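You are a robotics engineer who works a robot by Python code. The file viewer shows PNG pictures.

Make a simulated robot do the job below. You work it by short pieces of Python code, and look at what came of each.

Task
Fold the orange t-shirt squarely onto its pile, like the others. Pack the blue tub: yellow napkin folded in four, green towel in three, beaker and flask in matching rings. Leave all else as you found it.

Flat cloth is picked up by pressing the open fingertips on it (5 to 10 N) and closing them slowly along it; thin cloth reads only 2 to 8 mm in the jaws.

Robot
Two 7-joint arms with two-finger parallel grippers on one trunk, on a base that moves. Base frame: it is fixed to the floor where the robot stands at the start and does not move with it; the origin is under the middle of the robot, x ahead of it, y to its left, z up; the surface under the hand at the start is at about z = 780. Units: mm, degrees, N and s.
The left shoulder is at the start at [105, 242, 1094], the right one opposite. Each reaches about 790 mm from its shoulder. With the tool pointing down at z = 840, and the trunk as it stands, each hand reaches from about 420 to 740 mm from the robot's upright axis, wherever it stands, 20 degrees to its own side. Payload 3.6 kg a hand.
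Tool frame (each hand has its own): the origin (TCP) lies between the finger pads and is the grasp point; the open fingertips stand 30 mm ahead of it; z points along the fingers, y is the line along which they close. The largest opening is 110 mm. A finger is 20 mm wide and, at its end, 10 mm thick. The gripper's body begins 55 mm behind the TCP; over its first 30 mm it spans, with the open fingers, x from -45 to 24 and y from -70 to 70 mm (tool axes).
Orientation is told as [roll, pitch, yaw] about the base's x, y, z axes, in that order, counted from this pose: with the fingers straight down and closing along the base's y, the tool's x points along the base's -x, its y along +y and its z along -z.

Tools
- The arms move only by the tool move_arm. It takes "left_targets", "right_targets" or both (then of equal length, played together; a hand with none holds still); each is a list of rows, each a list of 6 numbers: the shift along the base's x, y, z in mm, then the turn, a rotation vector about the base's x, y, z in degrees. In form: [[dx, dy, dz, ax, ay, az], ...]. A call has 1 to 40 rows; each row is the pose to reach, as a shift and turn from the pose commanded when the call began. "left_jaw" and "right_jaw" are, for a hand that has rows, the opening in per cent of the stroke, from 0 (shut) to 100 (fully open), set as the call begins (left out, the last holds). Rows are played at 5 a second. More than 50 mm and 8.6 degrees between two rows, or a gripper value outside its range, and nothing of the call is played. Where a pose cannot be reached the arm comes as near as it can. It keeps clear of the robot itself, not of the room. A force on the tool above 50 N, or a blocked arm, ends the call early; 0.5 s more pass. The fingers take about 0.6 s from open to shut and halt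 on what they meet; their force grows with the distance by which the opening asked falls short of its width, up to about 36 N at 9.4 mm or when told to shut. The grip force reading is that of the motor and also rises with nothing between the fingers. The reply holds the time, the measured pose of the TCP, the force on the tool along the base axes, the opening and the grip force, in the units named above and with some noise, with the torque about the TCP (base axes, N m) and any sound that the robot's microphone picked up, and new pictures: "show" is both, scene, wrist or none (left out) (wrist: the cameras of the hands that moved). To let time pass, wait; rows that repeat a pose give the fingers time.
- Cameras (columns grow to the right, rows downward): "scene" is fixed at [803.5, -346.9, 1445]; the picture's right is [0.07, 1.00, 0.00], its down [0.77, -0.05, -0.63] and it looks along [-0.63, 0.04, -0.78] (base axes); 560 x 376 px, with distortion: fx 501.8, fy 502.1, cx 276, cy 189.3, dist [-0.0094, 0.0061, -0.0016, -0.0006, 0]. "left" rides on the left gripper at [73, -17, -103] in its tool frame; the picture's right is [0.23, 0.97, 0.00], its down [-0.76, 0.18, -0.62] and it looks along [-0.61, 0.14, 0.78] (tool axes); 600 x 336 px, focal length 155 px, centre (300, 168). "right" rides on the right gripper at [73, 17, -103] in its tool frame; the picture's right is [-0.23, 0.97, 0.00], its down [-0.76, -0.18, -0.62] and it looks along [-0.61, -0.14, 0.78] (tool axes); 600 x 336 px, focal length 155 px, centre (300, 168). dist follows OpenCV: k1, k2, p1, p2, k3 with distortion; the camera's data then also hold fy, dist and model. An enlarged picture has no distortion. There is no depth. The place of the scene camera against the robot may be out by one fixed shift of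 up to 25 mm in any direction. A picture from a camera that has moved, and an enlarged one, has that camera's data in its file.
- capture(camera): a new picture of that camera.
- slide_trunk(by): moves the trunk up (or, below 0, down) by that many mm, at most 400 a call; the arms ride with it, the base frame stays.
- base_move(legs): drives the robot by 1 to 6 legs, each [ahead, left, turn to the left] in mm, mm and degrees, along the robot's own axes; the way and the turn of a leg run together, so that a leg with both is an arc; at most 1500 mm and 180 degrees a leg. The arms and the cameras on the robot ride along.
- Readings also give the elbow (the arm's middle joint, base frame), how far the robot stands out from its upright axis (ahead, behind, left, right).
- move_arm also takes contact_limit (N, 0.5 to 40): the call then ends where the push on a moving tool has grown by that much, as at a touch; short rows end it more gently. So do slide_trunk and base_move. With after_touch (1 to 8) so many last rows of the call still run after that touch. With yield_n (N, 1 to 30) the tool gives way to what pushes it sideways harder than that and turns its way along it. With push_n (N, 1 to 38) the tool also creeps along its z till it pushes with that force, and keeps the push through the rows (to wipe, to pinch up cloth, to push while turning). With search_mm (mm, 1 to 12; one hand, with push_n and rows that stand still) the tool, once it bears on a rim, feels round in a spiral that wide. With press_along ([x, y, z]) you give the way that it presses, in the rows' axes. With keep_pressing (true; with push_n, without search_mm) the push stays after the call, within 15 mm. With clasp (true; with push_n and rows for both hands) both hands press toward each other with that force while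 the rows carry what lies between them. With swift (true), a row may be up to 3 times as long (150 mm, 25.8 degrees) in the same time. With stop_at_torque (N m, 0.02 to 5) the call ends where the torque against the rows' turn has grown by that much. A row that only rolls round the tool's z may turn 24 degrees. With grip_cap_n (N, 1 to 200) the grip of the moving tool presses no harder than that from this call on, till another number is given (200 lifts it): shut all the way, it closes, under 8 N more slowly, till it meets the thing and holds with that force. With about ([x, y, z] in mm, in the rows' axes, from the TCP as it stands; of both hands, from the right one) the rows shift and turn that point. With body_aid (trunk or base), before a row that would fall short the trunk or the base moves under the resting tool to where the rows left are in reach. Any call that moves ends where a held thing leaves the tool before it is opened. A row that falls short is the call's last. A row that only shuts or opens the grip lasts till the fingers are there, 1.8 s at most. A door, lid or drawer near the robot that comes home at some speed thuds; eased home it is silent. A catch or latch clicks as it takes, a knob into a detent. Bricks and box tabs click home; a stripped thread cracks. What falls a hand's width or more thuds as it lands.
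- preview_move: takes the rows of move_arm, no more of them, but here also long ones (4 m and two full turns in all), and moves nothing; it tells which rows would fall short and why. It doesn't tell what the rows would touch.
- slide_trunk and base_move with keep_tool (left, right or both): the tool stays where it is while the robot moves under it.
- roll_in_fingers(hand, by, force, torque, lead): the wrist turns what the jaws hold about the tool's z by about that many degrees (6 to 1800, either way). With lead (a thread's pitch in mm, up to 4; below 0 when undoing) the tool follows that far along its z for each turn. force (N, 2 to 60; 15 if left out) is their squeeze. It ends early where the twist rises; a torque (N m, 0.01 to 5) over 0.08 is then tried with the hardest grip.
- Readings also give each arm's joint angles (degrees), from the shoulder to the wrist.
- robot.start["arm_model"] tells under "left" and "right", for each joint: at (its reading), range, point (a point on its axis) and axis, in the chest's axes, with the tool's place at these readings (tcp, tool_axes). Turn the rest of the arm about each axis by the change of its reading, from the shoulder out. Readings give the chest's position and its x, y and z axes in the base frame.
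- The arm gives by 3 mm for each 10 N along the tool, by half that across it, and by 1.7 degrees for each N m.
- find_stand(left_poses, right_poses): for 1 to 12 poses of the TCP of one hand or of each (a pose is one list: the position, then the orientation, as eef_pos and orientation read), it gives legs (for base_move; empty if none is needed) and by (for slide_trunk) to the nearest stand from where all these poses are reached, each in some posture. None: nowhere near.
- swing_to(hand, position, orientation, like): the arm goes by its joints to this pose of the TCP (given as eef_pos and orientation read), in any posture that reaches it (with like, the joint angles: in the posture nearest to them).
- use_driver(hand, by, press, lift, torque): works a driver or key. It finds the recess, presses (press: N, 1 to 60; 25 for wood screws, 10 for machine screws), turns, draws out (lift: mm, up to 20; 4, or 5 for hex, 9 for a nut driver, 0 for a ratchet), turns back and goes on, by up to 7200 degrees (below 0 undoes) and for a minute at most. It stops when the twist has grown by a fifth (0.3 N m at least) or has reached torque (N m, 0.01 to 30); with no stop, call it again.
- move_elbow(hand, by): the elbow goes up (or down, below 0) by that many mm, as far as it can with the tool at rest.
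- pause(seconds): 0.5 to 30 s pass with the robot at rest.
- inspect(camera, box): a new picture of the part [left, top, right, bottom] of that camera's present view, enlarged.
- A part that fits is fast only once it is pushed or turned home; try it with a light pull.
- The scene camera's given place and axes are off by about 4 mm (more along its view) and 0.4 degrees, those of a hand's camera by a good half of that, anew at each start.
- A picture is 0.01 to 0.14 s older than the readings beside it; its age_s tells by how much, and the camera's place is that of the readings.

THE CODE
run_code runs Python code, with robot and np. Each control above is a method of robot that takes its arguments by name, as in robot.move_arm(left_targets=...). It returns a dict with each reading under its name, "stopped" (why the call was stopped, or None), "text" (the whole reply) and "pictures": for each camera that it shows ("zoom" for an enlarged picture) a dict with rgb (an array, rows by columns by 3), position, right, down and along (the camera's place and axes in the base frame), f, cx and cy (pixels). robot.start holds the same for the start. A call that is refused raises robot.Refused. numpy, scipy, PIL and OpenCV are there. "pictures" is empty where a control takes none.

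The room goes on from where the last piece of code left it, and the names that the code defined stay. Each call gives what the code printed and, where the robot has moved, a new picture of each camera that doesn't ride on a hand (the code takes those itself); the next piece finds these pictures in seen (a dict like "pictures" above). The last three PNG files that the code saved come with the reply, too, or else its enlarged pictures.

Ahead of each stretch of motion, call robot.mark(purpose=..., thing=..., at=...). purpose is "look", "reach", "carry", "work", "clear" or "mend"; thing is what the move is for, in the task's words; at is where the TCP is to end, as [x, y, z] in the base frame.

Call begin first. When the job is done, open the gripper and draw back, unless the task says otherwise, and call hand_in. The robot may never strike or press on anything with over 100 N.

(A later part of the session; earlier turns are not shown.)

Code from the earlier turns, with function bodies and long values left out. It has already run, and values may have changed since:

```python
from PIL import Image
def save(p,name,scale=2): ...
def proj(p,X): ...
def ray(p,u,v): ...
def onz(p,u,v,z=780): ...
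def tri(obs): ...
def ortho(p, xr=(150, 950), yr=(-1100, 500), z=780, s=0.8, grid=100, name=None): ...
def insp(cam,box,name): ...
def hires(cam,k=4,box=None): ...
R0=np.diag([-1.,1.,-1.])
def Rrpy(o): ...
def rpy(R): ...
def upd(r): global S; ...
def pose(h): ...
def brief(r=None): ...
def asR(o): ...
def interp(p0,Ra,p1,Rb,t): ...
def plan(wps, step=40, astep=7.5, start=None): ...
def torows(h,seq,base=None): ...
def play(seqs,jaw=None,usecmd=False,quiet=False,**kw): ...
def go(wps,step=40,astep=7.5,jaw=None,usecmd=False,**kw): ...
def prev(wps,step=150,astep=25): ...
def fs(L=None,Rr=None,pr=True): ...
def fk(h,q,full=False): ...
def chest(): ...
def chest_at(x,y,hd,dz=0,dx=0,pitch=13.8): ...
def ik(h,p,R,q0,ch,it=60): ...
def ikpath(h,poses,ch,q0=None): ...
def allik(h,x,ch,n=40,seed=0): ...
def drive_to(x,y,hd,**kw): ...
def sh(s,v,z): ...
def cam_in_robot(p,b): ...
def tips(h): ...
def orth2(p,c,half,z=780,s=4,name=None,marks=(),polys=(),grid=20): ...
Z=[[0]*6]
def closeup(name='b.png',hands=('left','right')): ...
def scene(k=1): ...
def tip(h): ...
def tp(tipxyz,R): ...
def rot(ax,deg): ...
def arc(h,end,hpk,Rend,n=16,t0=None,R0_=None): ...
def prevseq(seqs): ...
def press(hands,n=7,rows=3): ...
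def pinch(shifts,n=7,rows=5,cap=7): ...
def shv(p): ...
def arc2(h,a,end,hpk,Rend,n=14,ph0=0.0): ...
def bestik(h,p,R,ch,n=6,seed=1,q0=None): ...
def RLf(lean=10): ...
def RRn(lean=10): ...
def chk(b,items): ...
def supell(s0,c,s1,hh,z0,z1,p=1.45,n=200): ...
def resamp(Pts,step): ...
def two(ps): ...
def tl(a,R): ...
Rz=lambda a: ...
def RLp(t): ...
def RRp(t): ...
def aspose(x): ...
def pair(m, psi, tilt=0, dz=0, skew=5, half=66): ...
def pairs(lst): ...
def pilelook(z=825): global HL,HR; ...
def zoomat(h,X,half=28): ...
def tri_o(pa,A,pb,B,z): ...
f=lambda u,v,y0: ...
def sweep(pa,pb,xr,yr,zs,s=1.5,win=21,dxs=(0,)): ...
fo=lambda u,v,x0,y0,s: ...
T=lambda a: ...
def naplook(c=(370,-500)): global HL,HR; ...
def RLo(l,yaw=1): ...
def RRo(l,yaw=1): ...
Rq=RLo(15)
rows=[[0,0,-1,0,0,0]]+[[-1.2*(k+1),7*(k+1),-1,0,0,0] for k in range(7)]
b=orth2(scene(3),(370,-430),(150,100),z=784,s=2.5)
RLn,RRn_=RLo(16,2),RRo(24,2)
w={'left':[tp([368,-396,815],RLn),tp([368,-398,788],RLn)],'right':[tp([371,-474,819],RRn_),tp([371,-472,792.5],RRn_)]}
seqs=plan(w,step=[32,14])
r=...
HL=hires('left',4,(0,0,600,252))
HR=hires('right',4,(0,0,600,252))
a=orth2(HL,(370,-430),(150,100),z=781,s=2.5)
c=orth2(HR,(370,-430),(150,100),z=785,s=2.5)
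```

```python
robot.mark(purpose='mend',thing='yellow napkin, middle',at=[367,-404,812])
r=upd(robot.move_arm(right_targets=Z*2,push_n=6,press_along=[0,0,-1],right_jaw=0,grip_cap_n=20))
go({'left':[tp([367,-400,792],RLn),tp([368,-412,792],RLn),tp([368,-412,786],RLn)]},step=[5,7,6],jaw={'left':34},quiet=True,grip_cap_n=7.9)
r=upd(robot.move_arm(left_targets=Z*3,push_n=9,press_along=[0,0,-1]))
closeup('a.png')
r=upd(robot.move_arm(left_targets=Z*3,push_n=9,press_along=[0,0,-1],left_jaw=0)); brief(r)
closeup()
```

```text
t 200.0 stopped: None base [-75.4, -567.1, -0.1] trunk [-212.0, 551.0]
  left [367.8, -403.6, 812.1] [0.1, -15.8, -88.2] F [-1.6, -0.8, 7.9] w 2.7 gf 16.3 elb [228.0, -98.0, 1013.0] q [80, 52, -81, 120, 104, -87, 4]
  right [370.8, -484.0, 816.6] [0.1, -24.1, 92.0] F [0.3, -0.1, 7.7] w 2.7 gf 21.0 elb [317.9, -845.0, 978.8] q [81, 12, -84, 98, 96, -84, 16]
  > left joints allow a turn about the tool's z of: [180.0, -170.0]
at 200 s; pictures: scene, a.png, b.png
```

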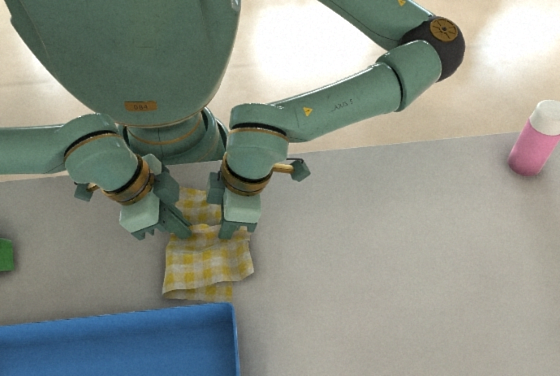

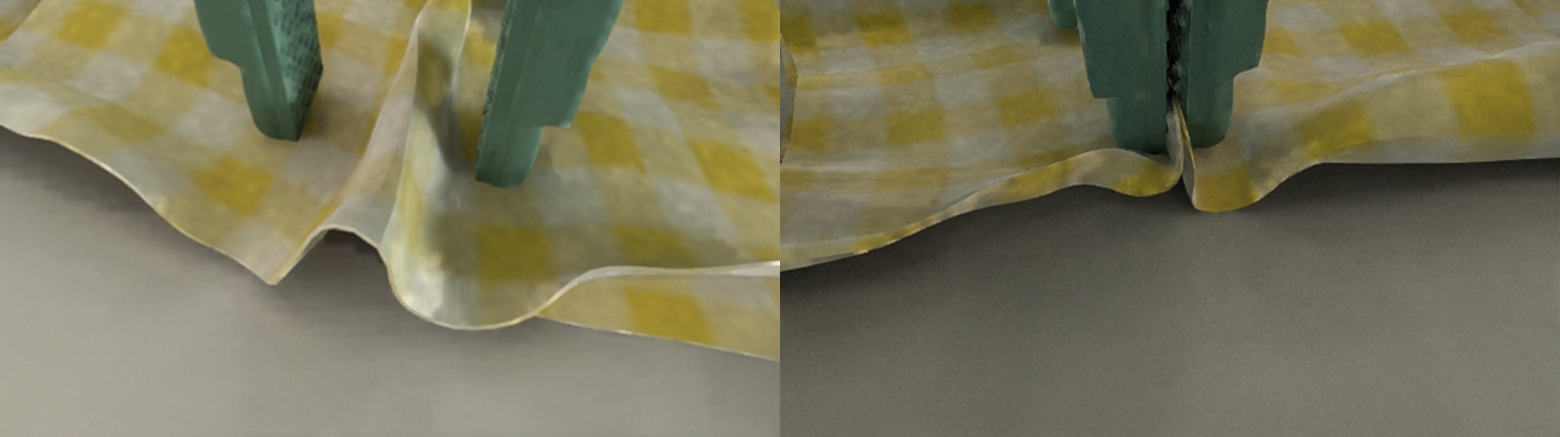

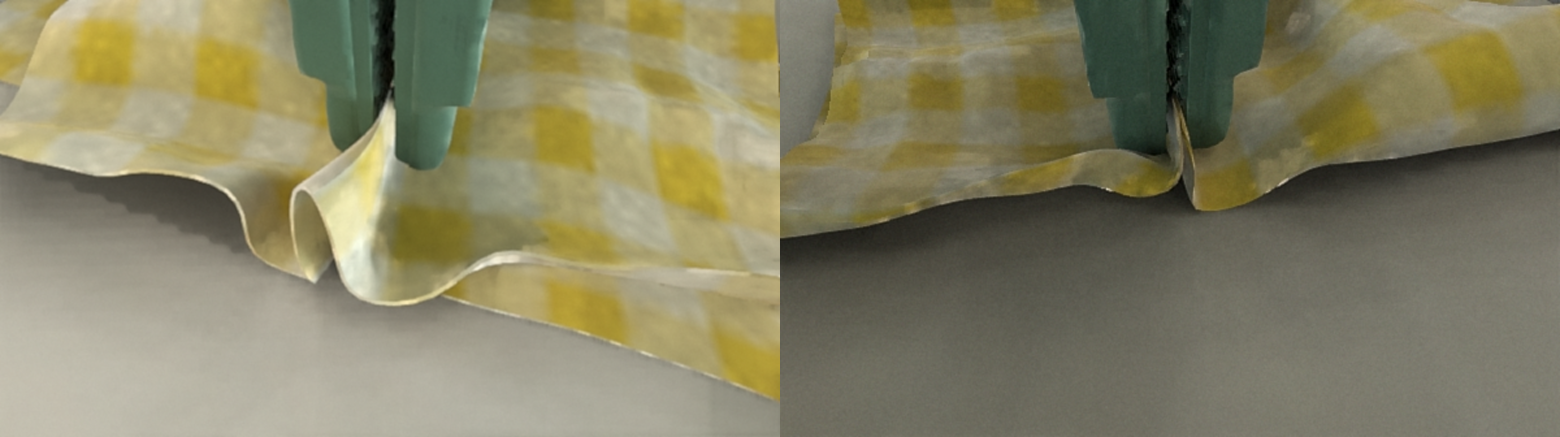

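```python
robot.mark(purpose='carry',thing='yellow napkin, folded over its middle',at=[640,-440,815])
nL0,nR0=tip('left'),tip('right'); print(nL0,nR0)
go({'left':[tp(nL0+[0,0,38],RLn)],'right':[tp(nR0+[0,0,38],RRn_)]},step=10,grip_cap_n=20)
def sides():
    global HL,HR
    HL=hires('left',4,(0,0,600,252)); HR=hires('right',4,(0,0,600,252))
    Image.fromarray(np.vstack([HL['rgb'][100:700,600:1800][::-1,::-1],HR['rgb'][100:700,600:1800][::-1,::-1]])).save('b.png')
sides()
orth2(scene(3),(370,-430),(150,100),z=784,s=2.5,name='a.png')
```

```text
[ 368.1089095  -411.7627197   783.23350416] [ 370.32015687 -471.75939448  789.21501639]
t 201.2 stopped: None base [-75.4, -567.1, -0.1] trunk [-212.0, 551.0]
  left [368.0, -403.6, 846.2] [-0.1, -15.8, -87.7] F [-1.4, -0.9, -0.2] w 2.7 gf 22.4 elb [232.1, -95.1, 1031.0] q [84, 53, -80, 122, 110, -91, 7]
  right [371.3, -484.3, 851.2] [0.2, -24.0, 92.0] F [1.4, 0.4, -0.4] w 2.7 gf 20.3 elb [326.2, -845.8, 1001.8] q [85, 12, -83, 100, 101, -86, 19]
  > left joints allow a turn about the tool's z of: [190.0, -170.0]
  > right joints allow a turn about the tool's z of: [210.0, -190.0]
at 201 s; pictures: scene, b.png, a.png
```

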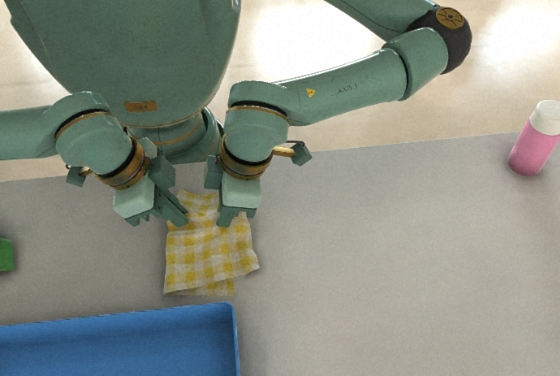

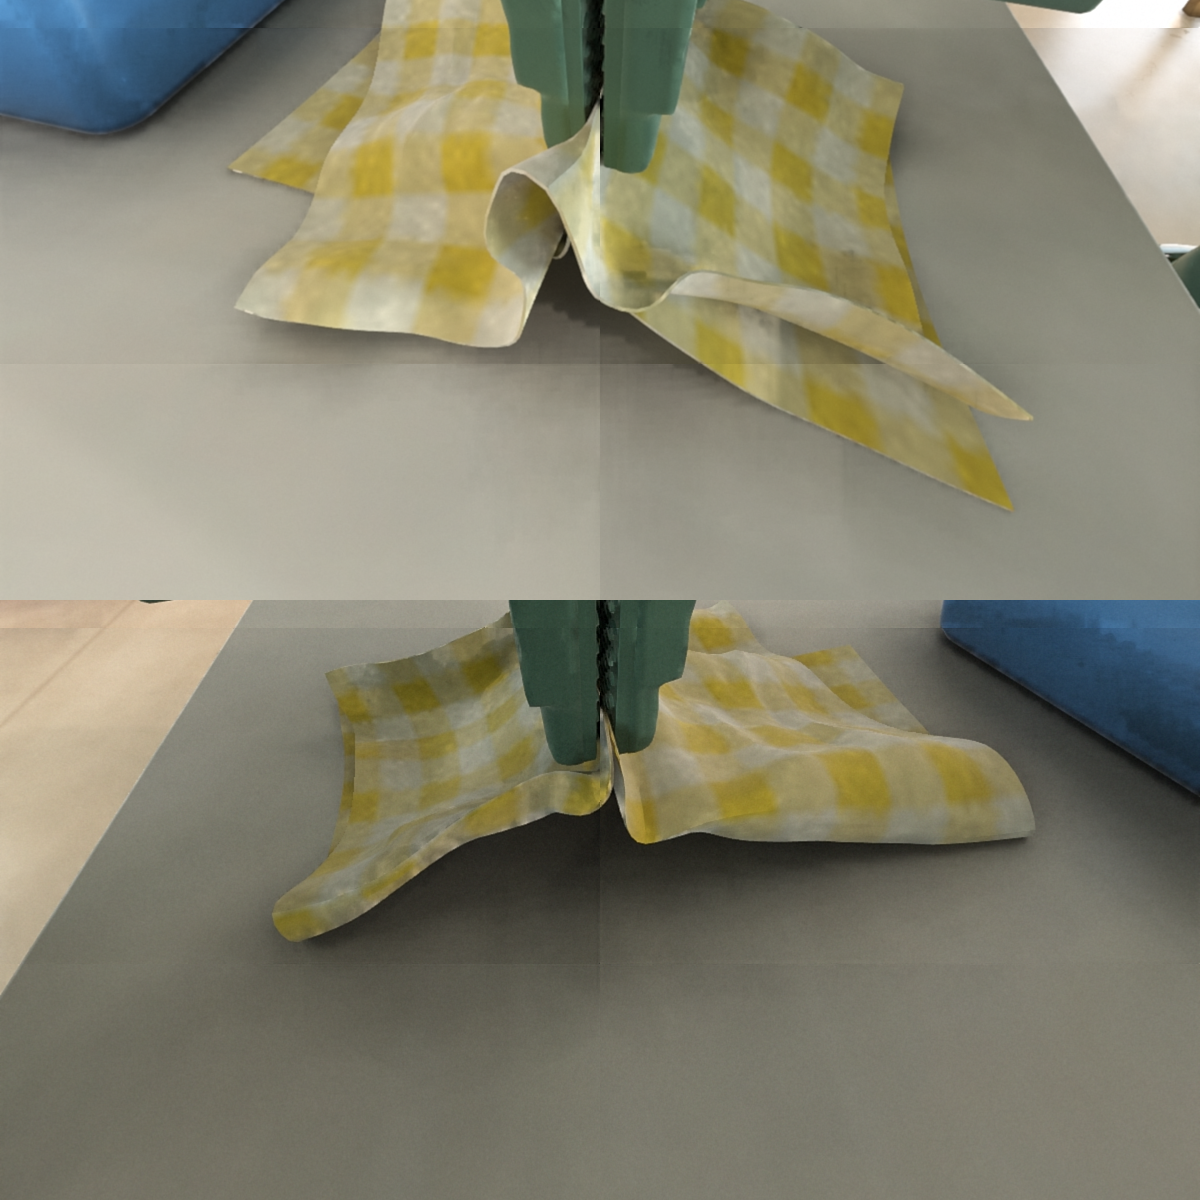

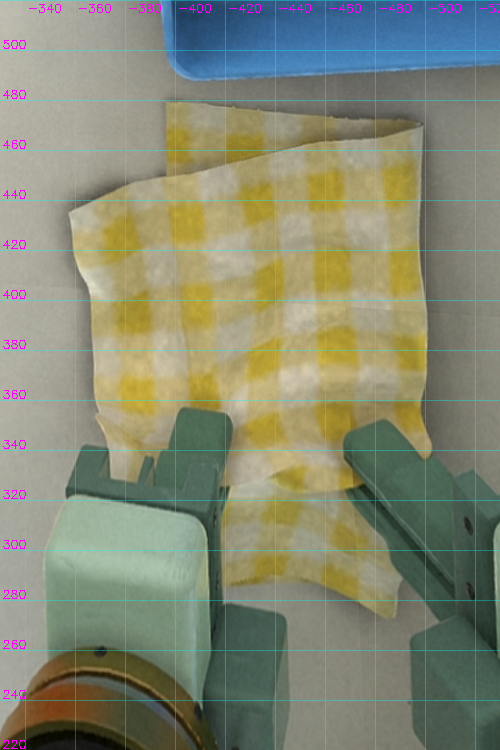

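```python
go({'left':[tp(nL0+[0,0,120],RLn),tp(nL0+[20,0,185],RLn)],'right':[tp(nR0+[0,0,120],RRn_),tp(nR0+[20,0,185],RRn_)]},step=22)
sides()
z=insp('scene',[110,100,310,300],'a.png'); Image.fromarray(z['rgb']).resize((1120,752),Image.LANCZOS).save('a.png')
```

```text
t 203.3 stopped: None base [-75.4, -567.1, -0.1] trunk [-212.0, 551.0]
  left [387.8, -403.6, 996.5] [-0.1, -16.2, -88.1] F [-0.7, -0.3, -0.1] w 2.5 gf 21.8 elb [250.0, -104.0, 1112.0] q [106, 51, -77, 116, 138, -106, 13]
  right [391.1, -484.2, 1001.8] [-0.1, -23.9, 92.2] F [0.7, 0.1, -0.2] w 2.7 gf 20.9 elb [341.1, -837.1, 1104.9] q [104, 10, -76, 95, 124, -96, 22]
  > left joints allow a turn about the tool's z of: [230.0, -200.0]
  > right joints allow a turn about the tool's z of: [190.0, -230.0]
at 204 s; pictures: scene, b.png, a.png
```

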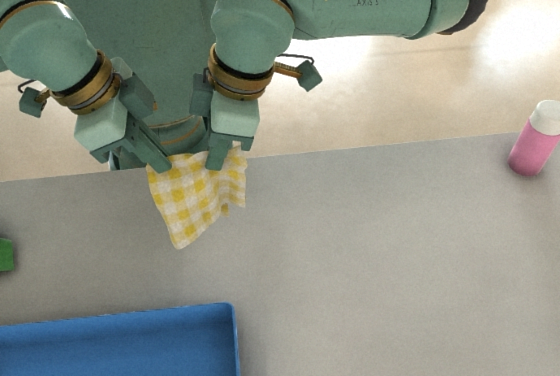

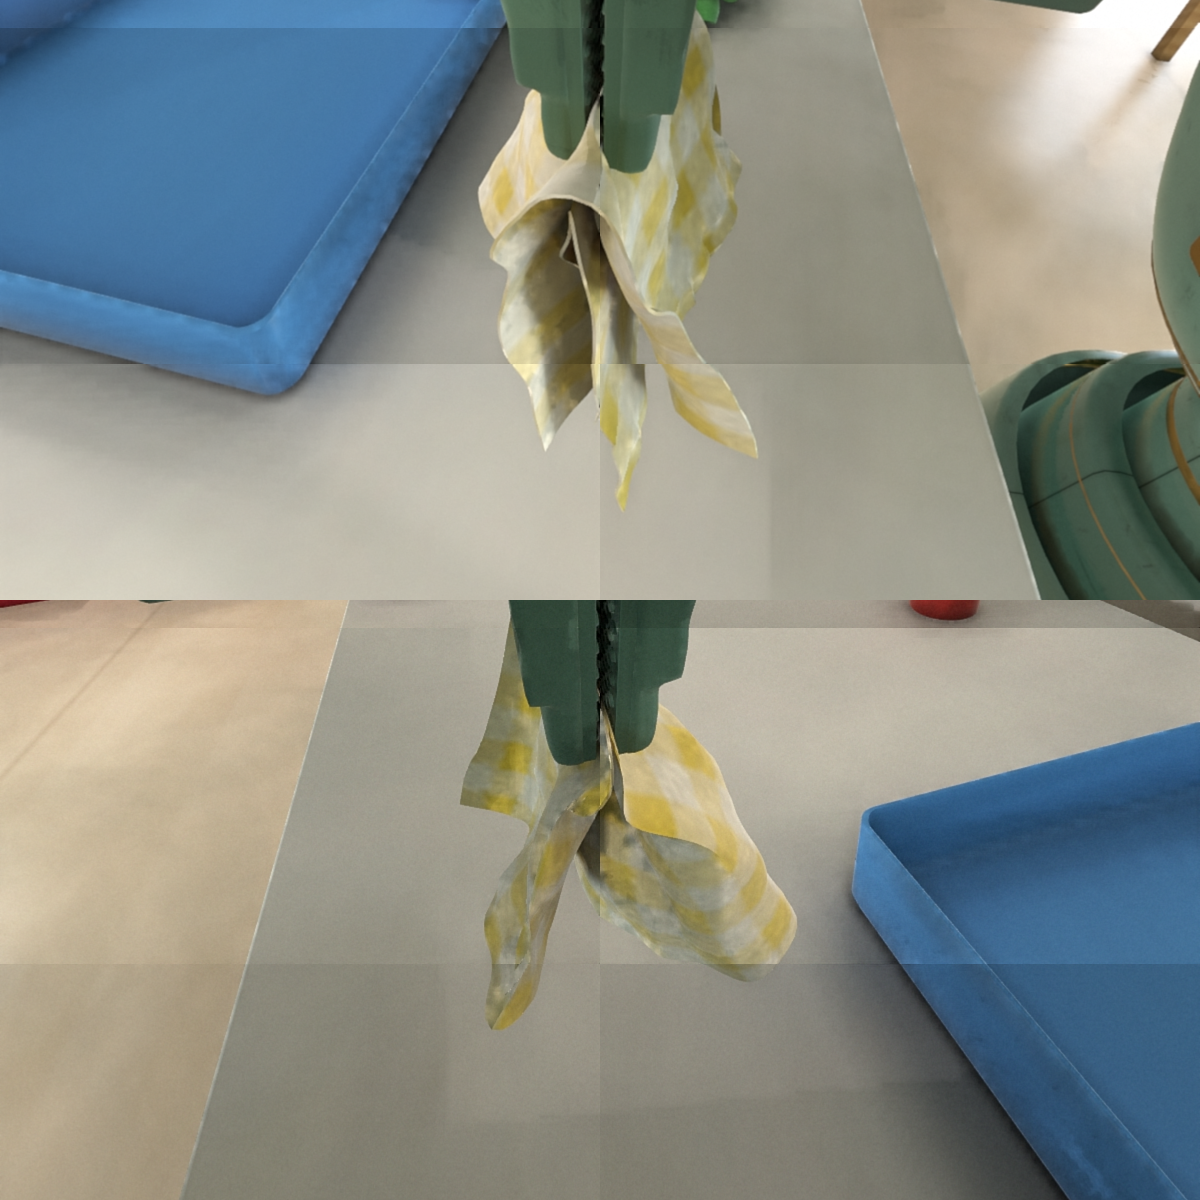

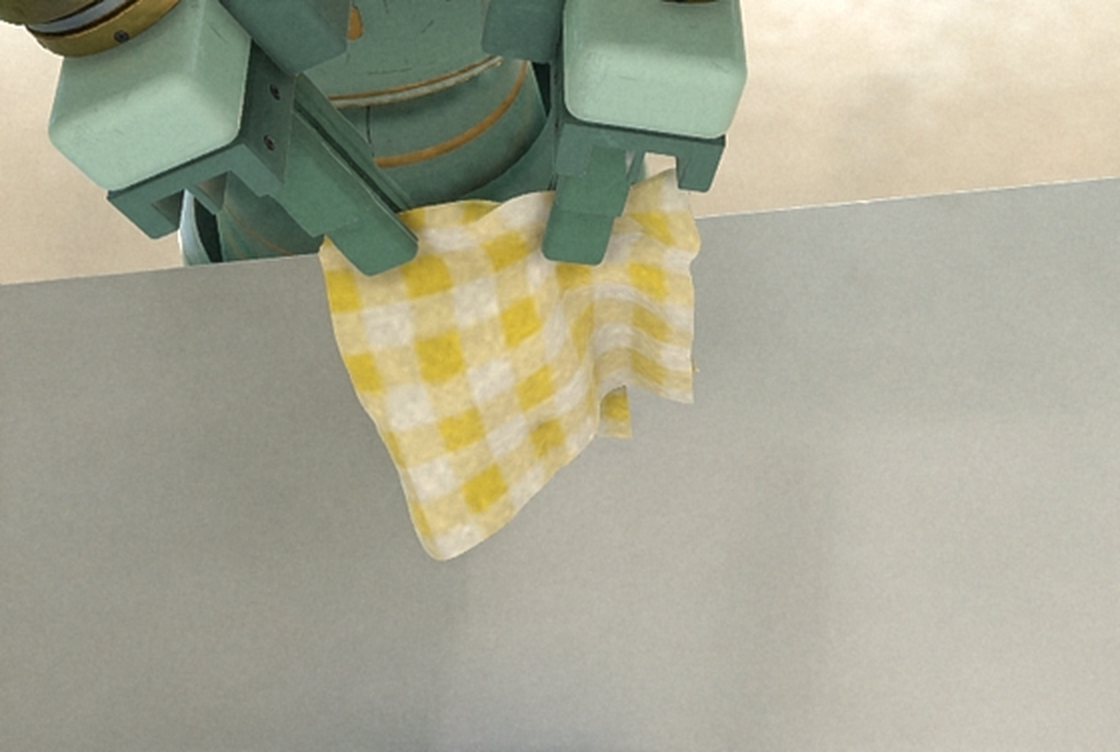

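```python
def boxpts(lo,hi,st=6):
    g=[np.linspace(l,h_,max(2,int((h_-l)/st)+1)) for l,h_ in zip(lo,hi)]
    Pn=np.stack(np.meshgrid(*g,indexing='ij'),-1).reshape(-1,3)
    m=np.zeros(len(Pn),bool)
    for k in range(3): m|=(Pn[:,k]==g[k][0])|(Pn[:,k]==g[k][-1])
    return Pn[m]
def gpts(h,w):
    L=[boxpts([-45,-70,-90],[24,70,-55]),boxpts([-48,-70,-135],[48,70,-90],10)]
    cy=-17 if h=='left' else 17
    L+= [boxpts([55,cy-24,-130],[100,cy+24,-92]),boxpts([30,cy-10,-140],[70,cy+10,-118])]
    for sg in(1,-1):
        for z0,z1,t in[(10,30,10),(-20,10,17),(-55,-20,23)]:
            a,b_=sorted([sg*w/2,sg*(w/2+t)]); L.append(boxpts([-10,a,z0],[10,b_,z1],4))
    return np.vstack(L)
TUB=np.array([[515,-394],[542,-813],[845,-791],[818,-372]],float); RIM=837
def tubclear(h,p,R,w):
    X=gpts(h,w)@R.T+p; best=1e9
    for i in range(4):
        a,b_=TUB[i],TUB[(i+1)%4]; t=np.clip((X[:,:2]-a)@(b_-a)/((b_-a)@(b_-a)),0,1)
        d=np.maximum(np.linalg.norm(X[:,:2]-(a+t[:,None]*(b_-a)),axis=1)-3,0)
        best=min(best,np.hypot(d,np.maximum(X[:,2]-RIM,0)).min())
    return round(best,1),round(X[:,2].min(),1)
X4=Rz(3.7)@np.array([1.,0,0]); Y4=Rz(3.7)@np.array([0,1.,0])
def npair(x,z,tilt,yc=-486,dz=0):
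    m=np.array([650,yc,0])+X4*(x-650); T_=rot(Y4,-tilt)@Rz(1.7)
    return {'left':tp(m+30*Y4+[0,0,z-2.5],T_@RLn),'right':tp(m-30*Y4+[0,0,z+2.5],T_@RRn_)}
lay=[(640,975,15),(735,935,30),(728,890,33),(703,858,35),(675,828,35),(660,808,35),(656,799,35)]
for a in lay:
    q=npair(*a); print(a,[tubclear(h,*q[h],4) for h in q])
q=npair(645,806,35); print([tubclear(h,*q[h],26) for h in q])
q=npair(620,800,15); print([tubclear(h,*q[h],26) for h in q])
chk((35,-490,3),list(npair(*lay[1]).items())+list(npair(*lay[-1]).items()))
drive_to(32,-490,3)
print(tip('left'),tip('right'))
```

```text
(640, 975, 15) [(np.float64(142.4), np.float64(966.7)), (np.float64(170.0), np.float64(970.5))]
(735, 935, 30) [(np.float64(105.5), np.float64(924.1)), (np.float64(127.1), np.float64(928.0))]
(728, 890, 33) [(np.float64(72.6), np.float64(878.7)), (np.float64(100.6), np.float64(882.6))]
(703, 858, 35) [(np.float64(45.4), np.float64(846.4)), (np.float64(90.0), np.float64(850.3))]
(675, 828, 35) [(np.float64(23.6), np.float64(816.4)), (np.float64(49.8), np.float64(820.3))]
(660, 808, 35) [(np.float64(13.2), np.float64(796.4)), (np.float64(26.1), np.float64(800.3))]
(656, 799, 35) [(np.float64(5.4), np.float64(787.4)), (np.float64(17.6), np.float64(791.3))]
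[(np.float64(9.7), np.float64(788.0)), (np.float64(12.6), np.float64(792.0))]
[(np.float64(17.3), np.float64(788.9)), (np.float64(16.8), np.float64(792.6))]
(35, -490, 3) 
    left [718.0, -443.0, 957.0] err 0 0 q [96, 13, -72, 73, 87, -86, -11] el [434, -185, 1059]
    right [724.0, -524.0, 961.0] err 0 0 q [90, 23, -64, 78, 92, -82, -24] el [451, -811, 1037]
    left [637.0, -448.0, 820.0] err 0 0 q [79, 21, -81, 95, 60, -78, 5] el [399, -144, 972]
    right [643.0, -529.0, 824.0] err 0 0 q [73, 33, -73, 100, 64, -65, -13] el [404, -863, 962]
t 206.5 stopped: None base [33.7, -495.8, 2.7] trunk [-213.0, 550.0]
  left [488.5, -303.8, 997.0] [0.0, -16.2, -85.1] F [-0.7, -0.6, -0.4] w 2.7 gf 22.1 elb [336.1, -12.0, 1112.0] q [106, 51, -77, 116, 138, -106, 13]
  right [495.9, -384.7, 1001.9] [-0.2, -24.0, 95.2] F [0.4, 0.5, 0.5] w 2.7 gf 20.8 elb [464.9, -740.0, 1105.0] q [104, 10, -76, 95, 124, -96, 22]
[ 489.21491686 -312.13914429  968.19118943] [ 494.89838755 -372.53870272  974.49380324]
at 207 s; pictures: scene
```

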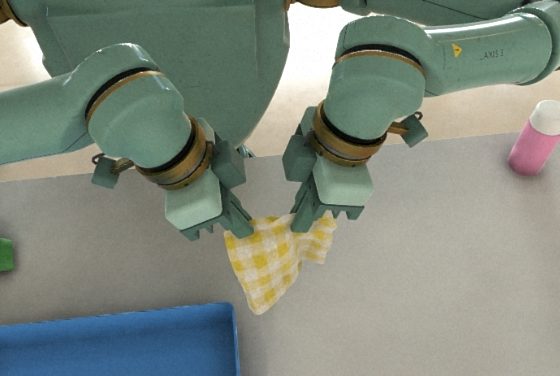

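```python
def npairs(lst):
    ps=[npair(*a) for a in lst]; return {h:[p[h] for p in ps] for h in('left','right')}
YC=-489
q=npair(660,798,31,YC); print([tubclear(h,*q[h],4) for h in q])
seqs=plan(npairs([(620,978,12,-470),(725,945,26,YC),(732,900,30,YC)]),step=[36,30,18],astep=5)
def tublook(z=786,c=(660,-490)):
    global HL,HR
    HL=hires('left',4,(0,0,600,252)); HR=hires('right',4,(0,0,600,252))
    a=orth2(HL,c,(170,130),z=z,s=2.2,grid=50); b=orth2(HR,c,(170,130),z=z+4,s=2.2,grid=50)
    Image.fromarray(np.hstack([a,b])).save('a.png')
    Image.fromarray(np.vstack([HL['rgb'][0:700,500:1900][::-1,::-1],HR['rgb'][0:700,500:1900][::-1,::-1]])).resize((1120,1120),Image.LANCZOS).save('b.png')
if prevseq(seqs):
    play(seqs); tublook()
```

```text
[(np.float64(10.3), np.float64(787.0)), (np.float64(27.5), np.float64(790.8))]
every row is in reach
t 210.5 stopped: None base [33.6, -495.8, 2.7] trunk [-213.0, 550.0]
  left [716.0, -446.0, 923.2] [30.9, -13.6, -94.6] F [-0.9, -0.3, 0.1] w 2.7 gf 22.0 elb [431.2, -184.1, 1048.9] q [94, 14, -76, 73, 84, -81, -11]
  right [721.2, -526.7, 926.0] [-32.0, -20.6, 106.0] F [0.6, -0.3, -0.6] w 2.7 gf 20.9 elb [443.0, -815.0, 1020.0] q [87, 24, -65, 78, 88, -78, -26]
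  > left joints allow a turn about the tool's z of: [160.0, -180.0]
  > right joints allow a turn about the tool's z of: [200.0, -140.0]
at 211 s; pictures: scene, a.png, b.png
```

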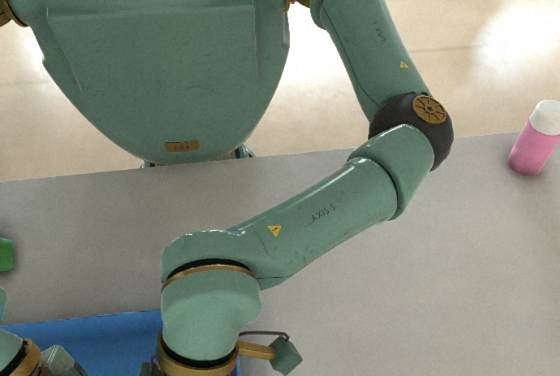

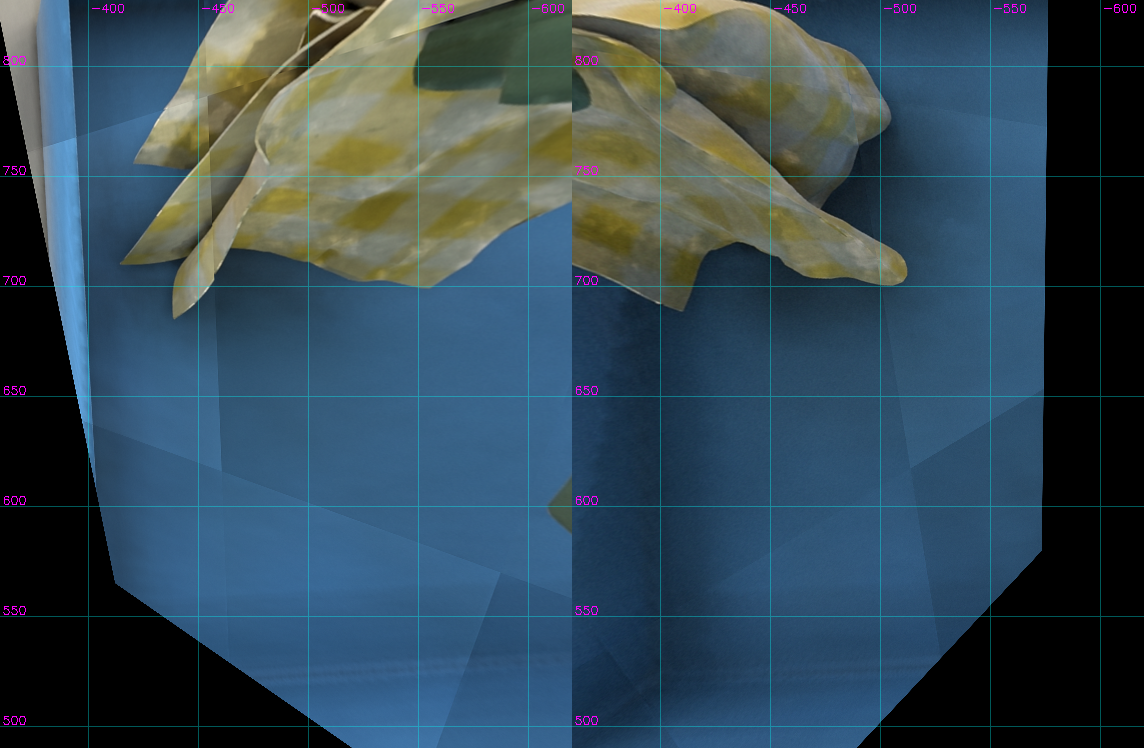

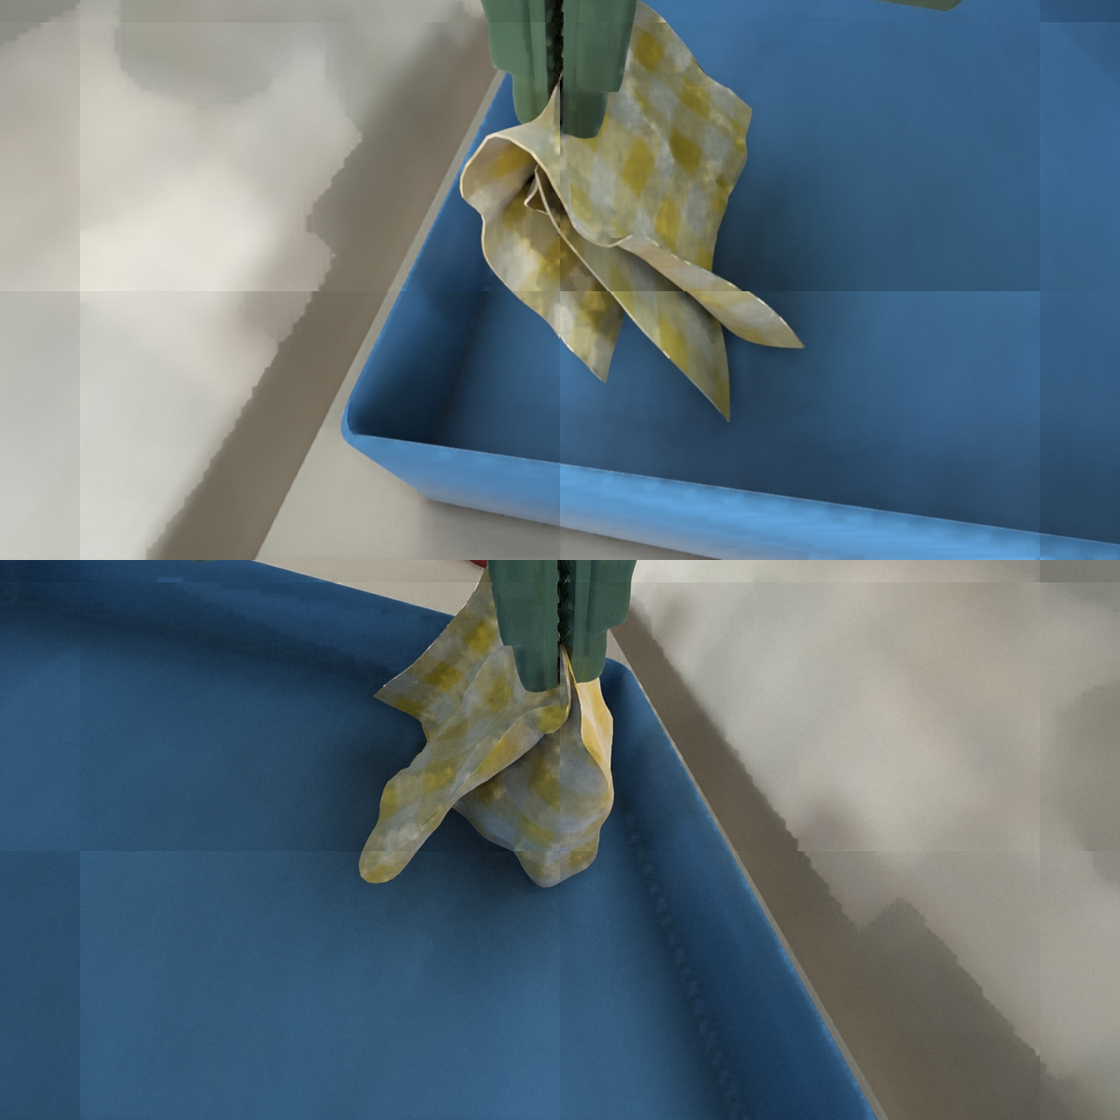

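```python
lay=[(768,899,30,YC),(760,882,30,YC),(715,872,29,YC),(675,850,26,YC),(645,822,22,YC),(630,799,19,YC)]
for a in lay:
    q=npair(*a); print(a,[tuple(map(float,tubclear(h,*q[h],4))) for h in q])
seqs=plan(npairs(lay),step=[18,10,16,16,14,10],astep=5)
if prevseq(seqs):
    play(seqs); tublook()
```

```text
(768, 899, 30, -489) [(76.0, 888.1), (78.9, 892.0)]
(760, 882, 30, -489) [(68.3, 871.1), (70.5, 875.0)]
(715, 872, 29, -489) [(66.9, 861.3), (102.7, 865.1)]
(675, 850, 26, -489) [(53.3, 839.8), (73.9, 843.6)]
(645, 822, 22, -489) [(35.5, 812.4), (38.8, 816.2)]
(630, 799, 19, -489) [(16.8, 790.0), (18.3, 793.7)]
every row is in reach
t 214.4 stopped: None base [33.6, -495.8, 2.7] trunk [-213.0, 550.0]
  left [617.3, -452.5, 824.9] [20.0, -15.3, -91.6] F [-0.8, -0.5, 2.2] w 2.7 gf 22.2 elb [411.1, -151.9, 1000.0] q [84, 20, -82, 90, 83, -82, 3]
  right [623.3, -533.6, 827.5] [-20.9, -22.8, 102.3] F [0.9, -0.5, 1.4] w 2.7 gf 21.0 elb [410.0, -854.0, 970.9] q [75, 31, -70, 95, 86, -78, -14]
  > left joints allow a turn about the tool's z of: [170.0, -170.0]
  > right joints allow a turn about the tool's z of: [180.0, -150.0]
at 215 s; pictures: scene, a.png, b.png
```

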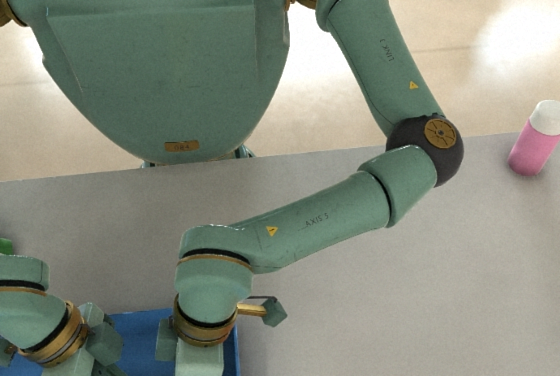

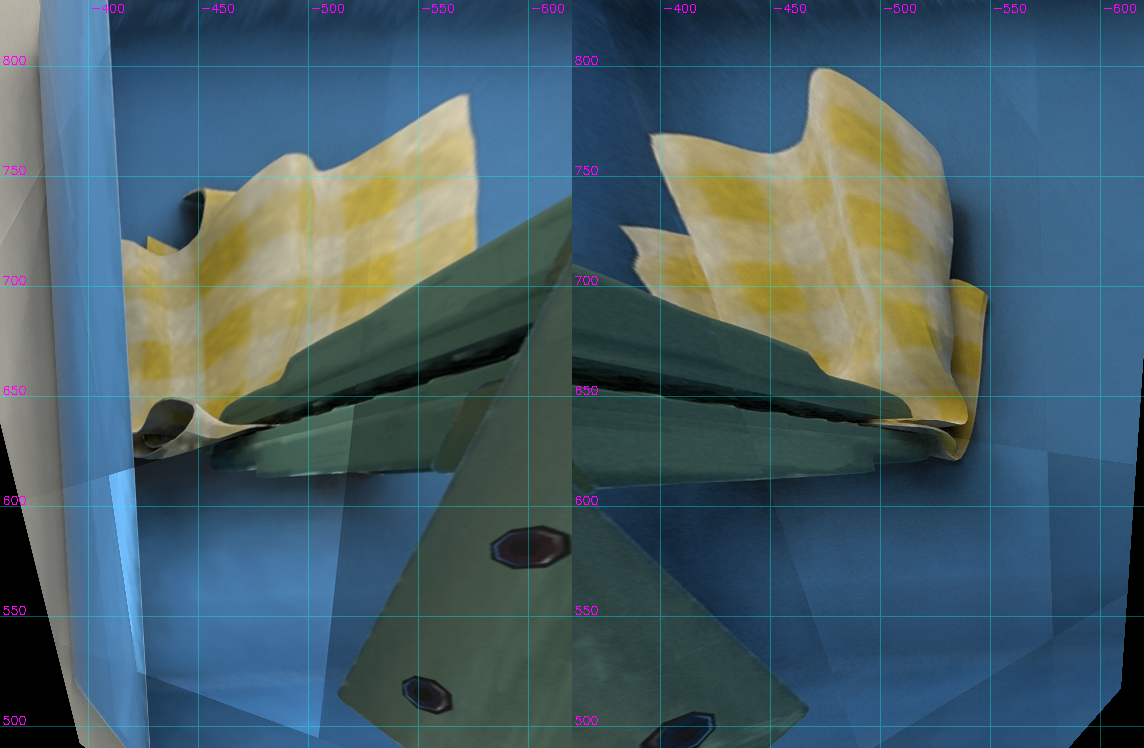

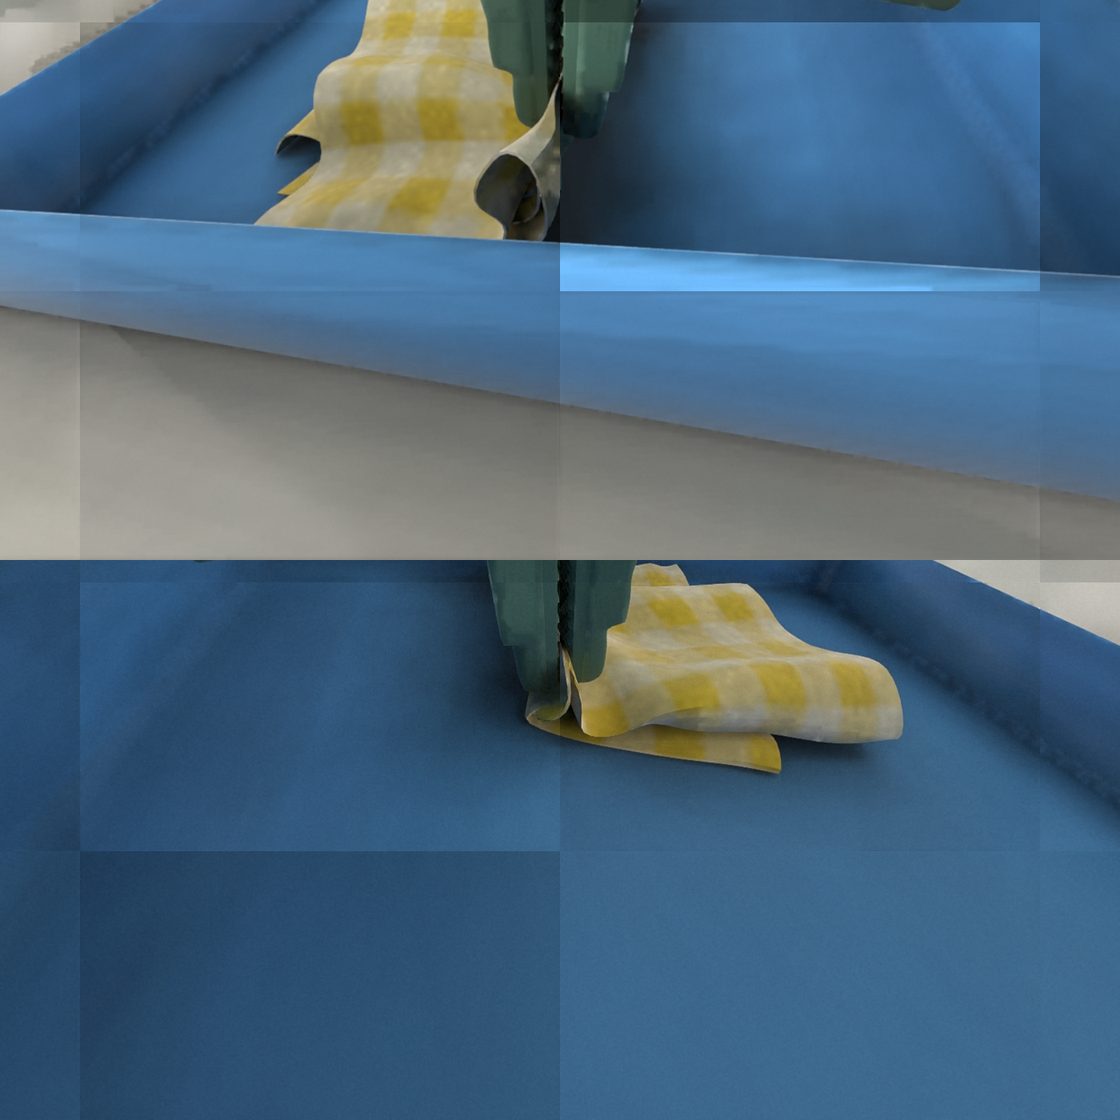

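```python
robot.mark(purpose='clear',thing='yellow napkin',at=[600,-455,900])
lay=[(622,803,15,YC),(600,800,8,YC),(585,798,6,YC),(585,850,4,YC)]
for a in lay:
    q=npair(*a); print(a,[tuple(map(float,tubclear(h,*q[h],24))) for h in q])
w=npairs(lay)
w['left'].append(tp([600,-420,915],RLo(12,4))); w['right'].append(tp([610,-550,920],RRo(12,4)))
seqs=plan(w,step=[5,9,9,22,35],astep=5)
if prevseq(seqs):
    play(seqs,jaw={'left':20,'right':20},grip_cap_n=200); tublook(790)
```

```text
(622, 803, 15, -489) [(20.8, 792.1), (20.2, 795.9)]
(600, 800, 8, -489) [(25.1, 791.7), (23.0, 795.4)]
(585, 798, 6, -489) [(20.9, 790.5), (21.5, 794.2)]
(585, 850, 4, -489) [(39.3, 843.2), (40.2, 846.9)]
every row is in reach
t 217.7 stopped: None base [33.6, -495.8, 2.7] trunk [-213.0, 550.0]
  left [600.6, -414.2, 943.8] [-0.4, -11.9, -86.0] F [-0.5, -0.2, 0.2] w 21.7 gf 0.0 elb [424.9, -147.2, 1089.8] q [102, 21, -81, 83, 127, -107, 7]
  right [610.7, -555.5, 949.2] [-0.1, -11.7, 93.9] F [0.1, -0.3, 0.0] w 21.7 gf 0.1 elb [448.8, -826.9, 1084.1] q [100, 26, -77, 85, 128, -111, 3]
  > left joints allow a turn about the tool's z of: [210.0, -200.0]
  > right joints allow a turn about the tool's z of: [210.0, -200.0]
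at 218 s; pictures: scene, a.png, b.png
```

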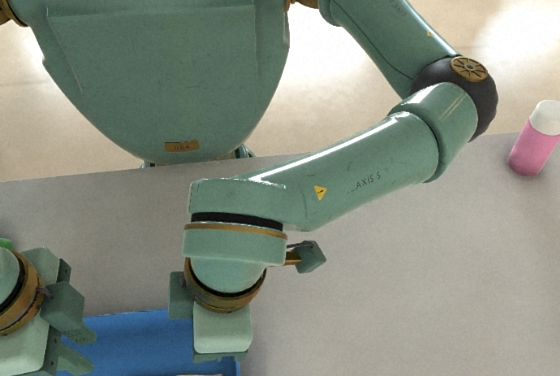

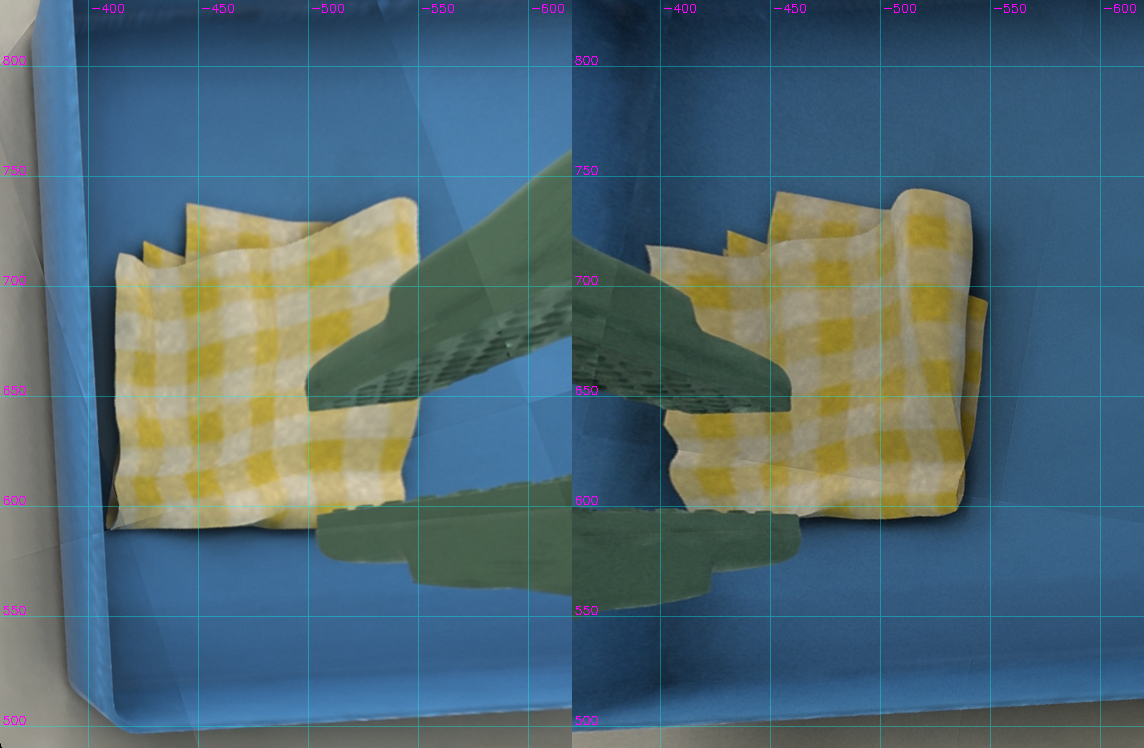

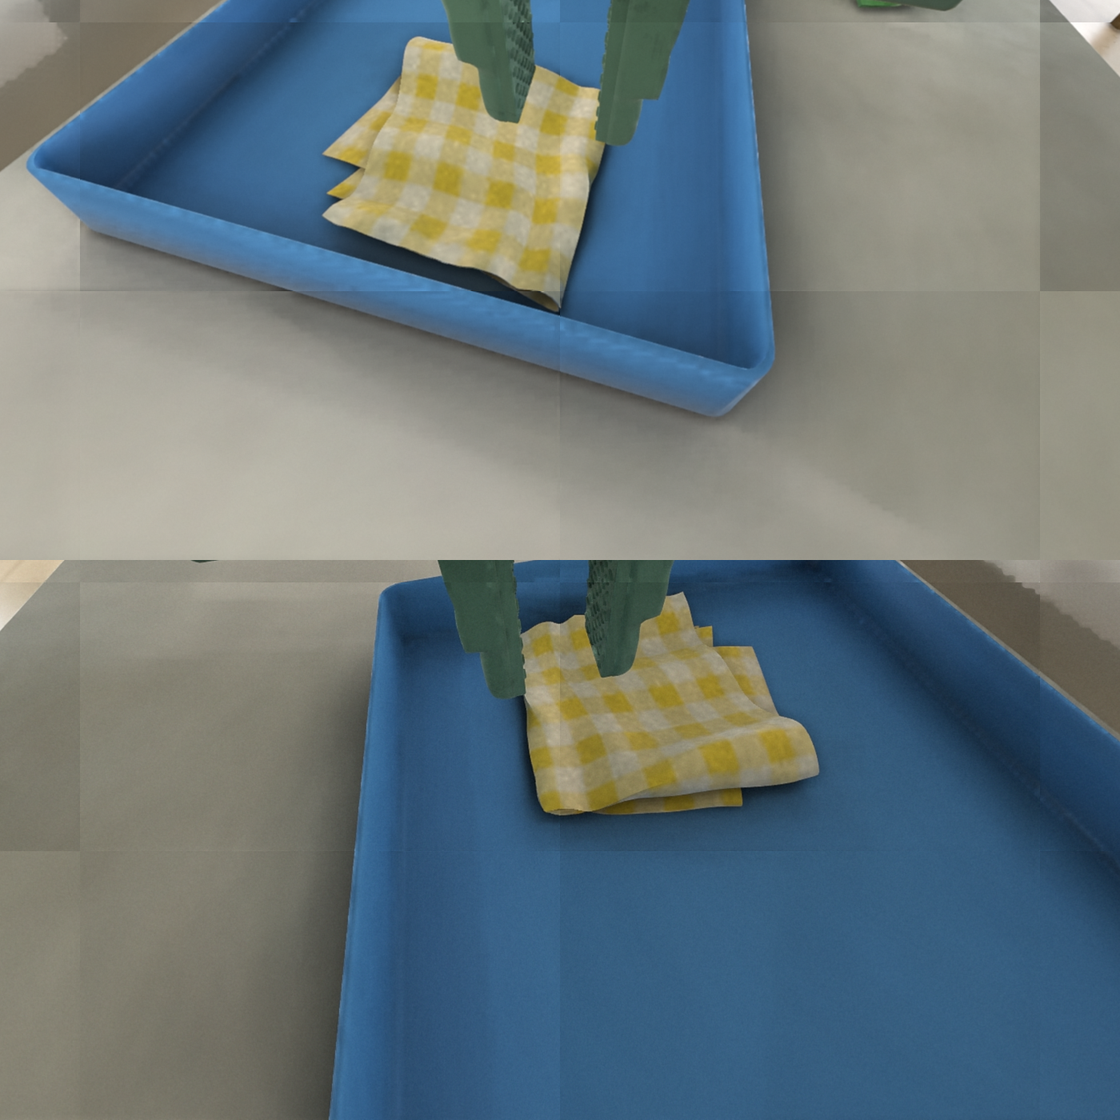

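```python
Rf=Rz(26.6)@rot([0,1,0],-20)@R0
tf=np.array([723,-434,787.])
print(Rf[:,2],tubclear('left',*tp(tf,Rf),41))
robot.mark(purpose='work',thing='yellow napkin, square its corners',at=tp(tf,Rf)[0].round().tolist())
w={'left':[tp([680,-420,890],Rz(-20)@rot([0,1,0],-10)@R0),tp(tf+[0,0,50],Rf),tp(tf+[0,0,16],Rf)],
   'right':[([520,-720,985],[0,0,40]),([440,-820,990],[0,0,5]),([400,-850,990],[0,0,0])]}
seqs=plan(w,step=[40,35,18],astep=8)
if prevseq(seqs):
    play(seqs,jaw={'left':37.5,'right':100})
    HL=hires('left',4,(150,0,450,252)); HR=hires('right',4,(0,0,600,252)); HR3=HR
    orth2(HL,(690,-450),80,z=789,s=4,polys=tips('left'),name='a.png')
    orth2(HR,(440,-880),(170,200),z=790,s=3,name='b.png',grid=50)
```

```text
[ 0.30581876  0.15314263 -0.93969262] (np.float64(14.7), np.float64(783.6))
every row is in reach
t 221.8 stopped: None base [33.6, -495.8, 2.7] trunk [-213.0, 550.0]
  left [713.2, -438.8, 830.2] [0.2, -20.0, 26.7] F [-0.6, -0.6, -0.1] w 41.6 gf 0.2 elb [436.9, -287.0, 1070.3] q [100, -5, -106, 44, 104, -86, 103]
  right [400.0, -850.5, 990.2] [0.2, 0.0, 0.2] F [0.3, -0.1, -0.5] w 109.8 gf 0.0 elb [193.0, -1039.1, 1104.0] q [132, 90, -99, 134, 151, -131, 96]
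  > left joints allow a turn about the tool's z of: [270.0, -70.0]
  > right joints allow a turn about the tool's z of: [70.0, -260.0]
at 222 s; pictures: scene, a.png, b.png
```

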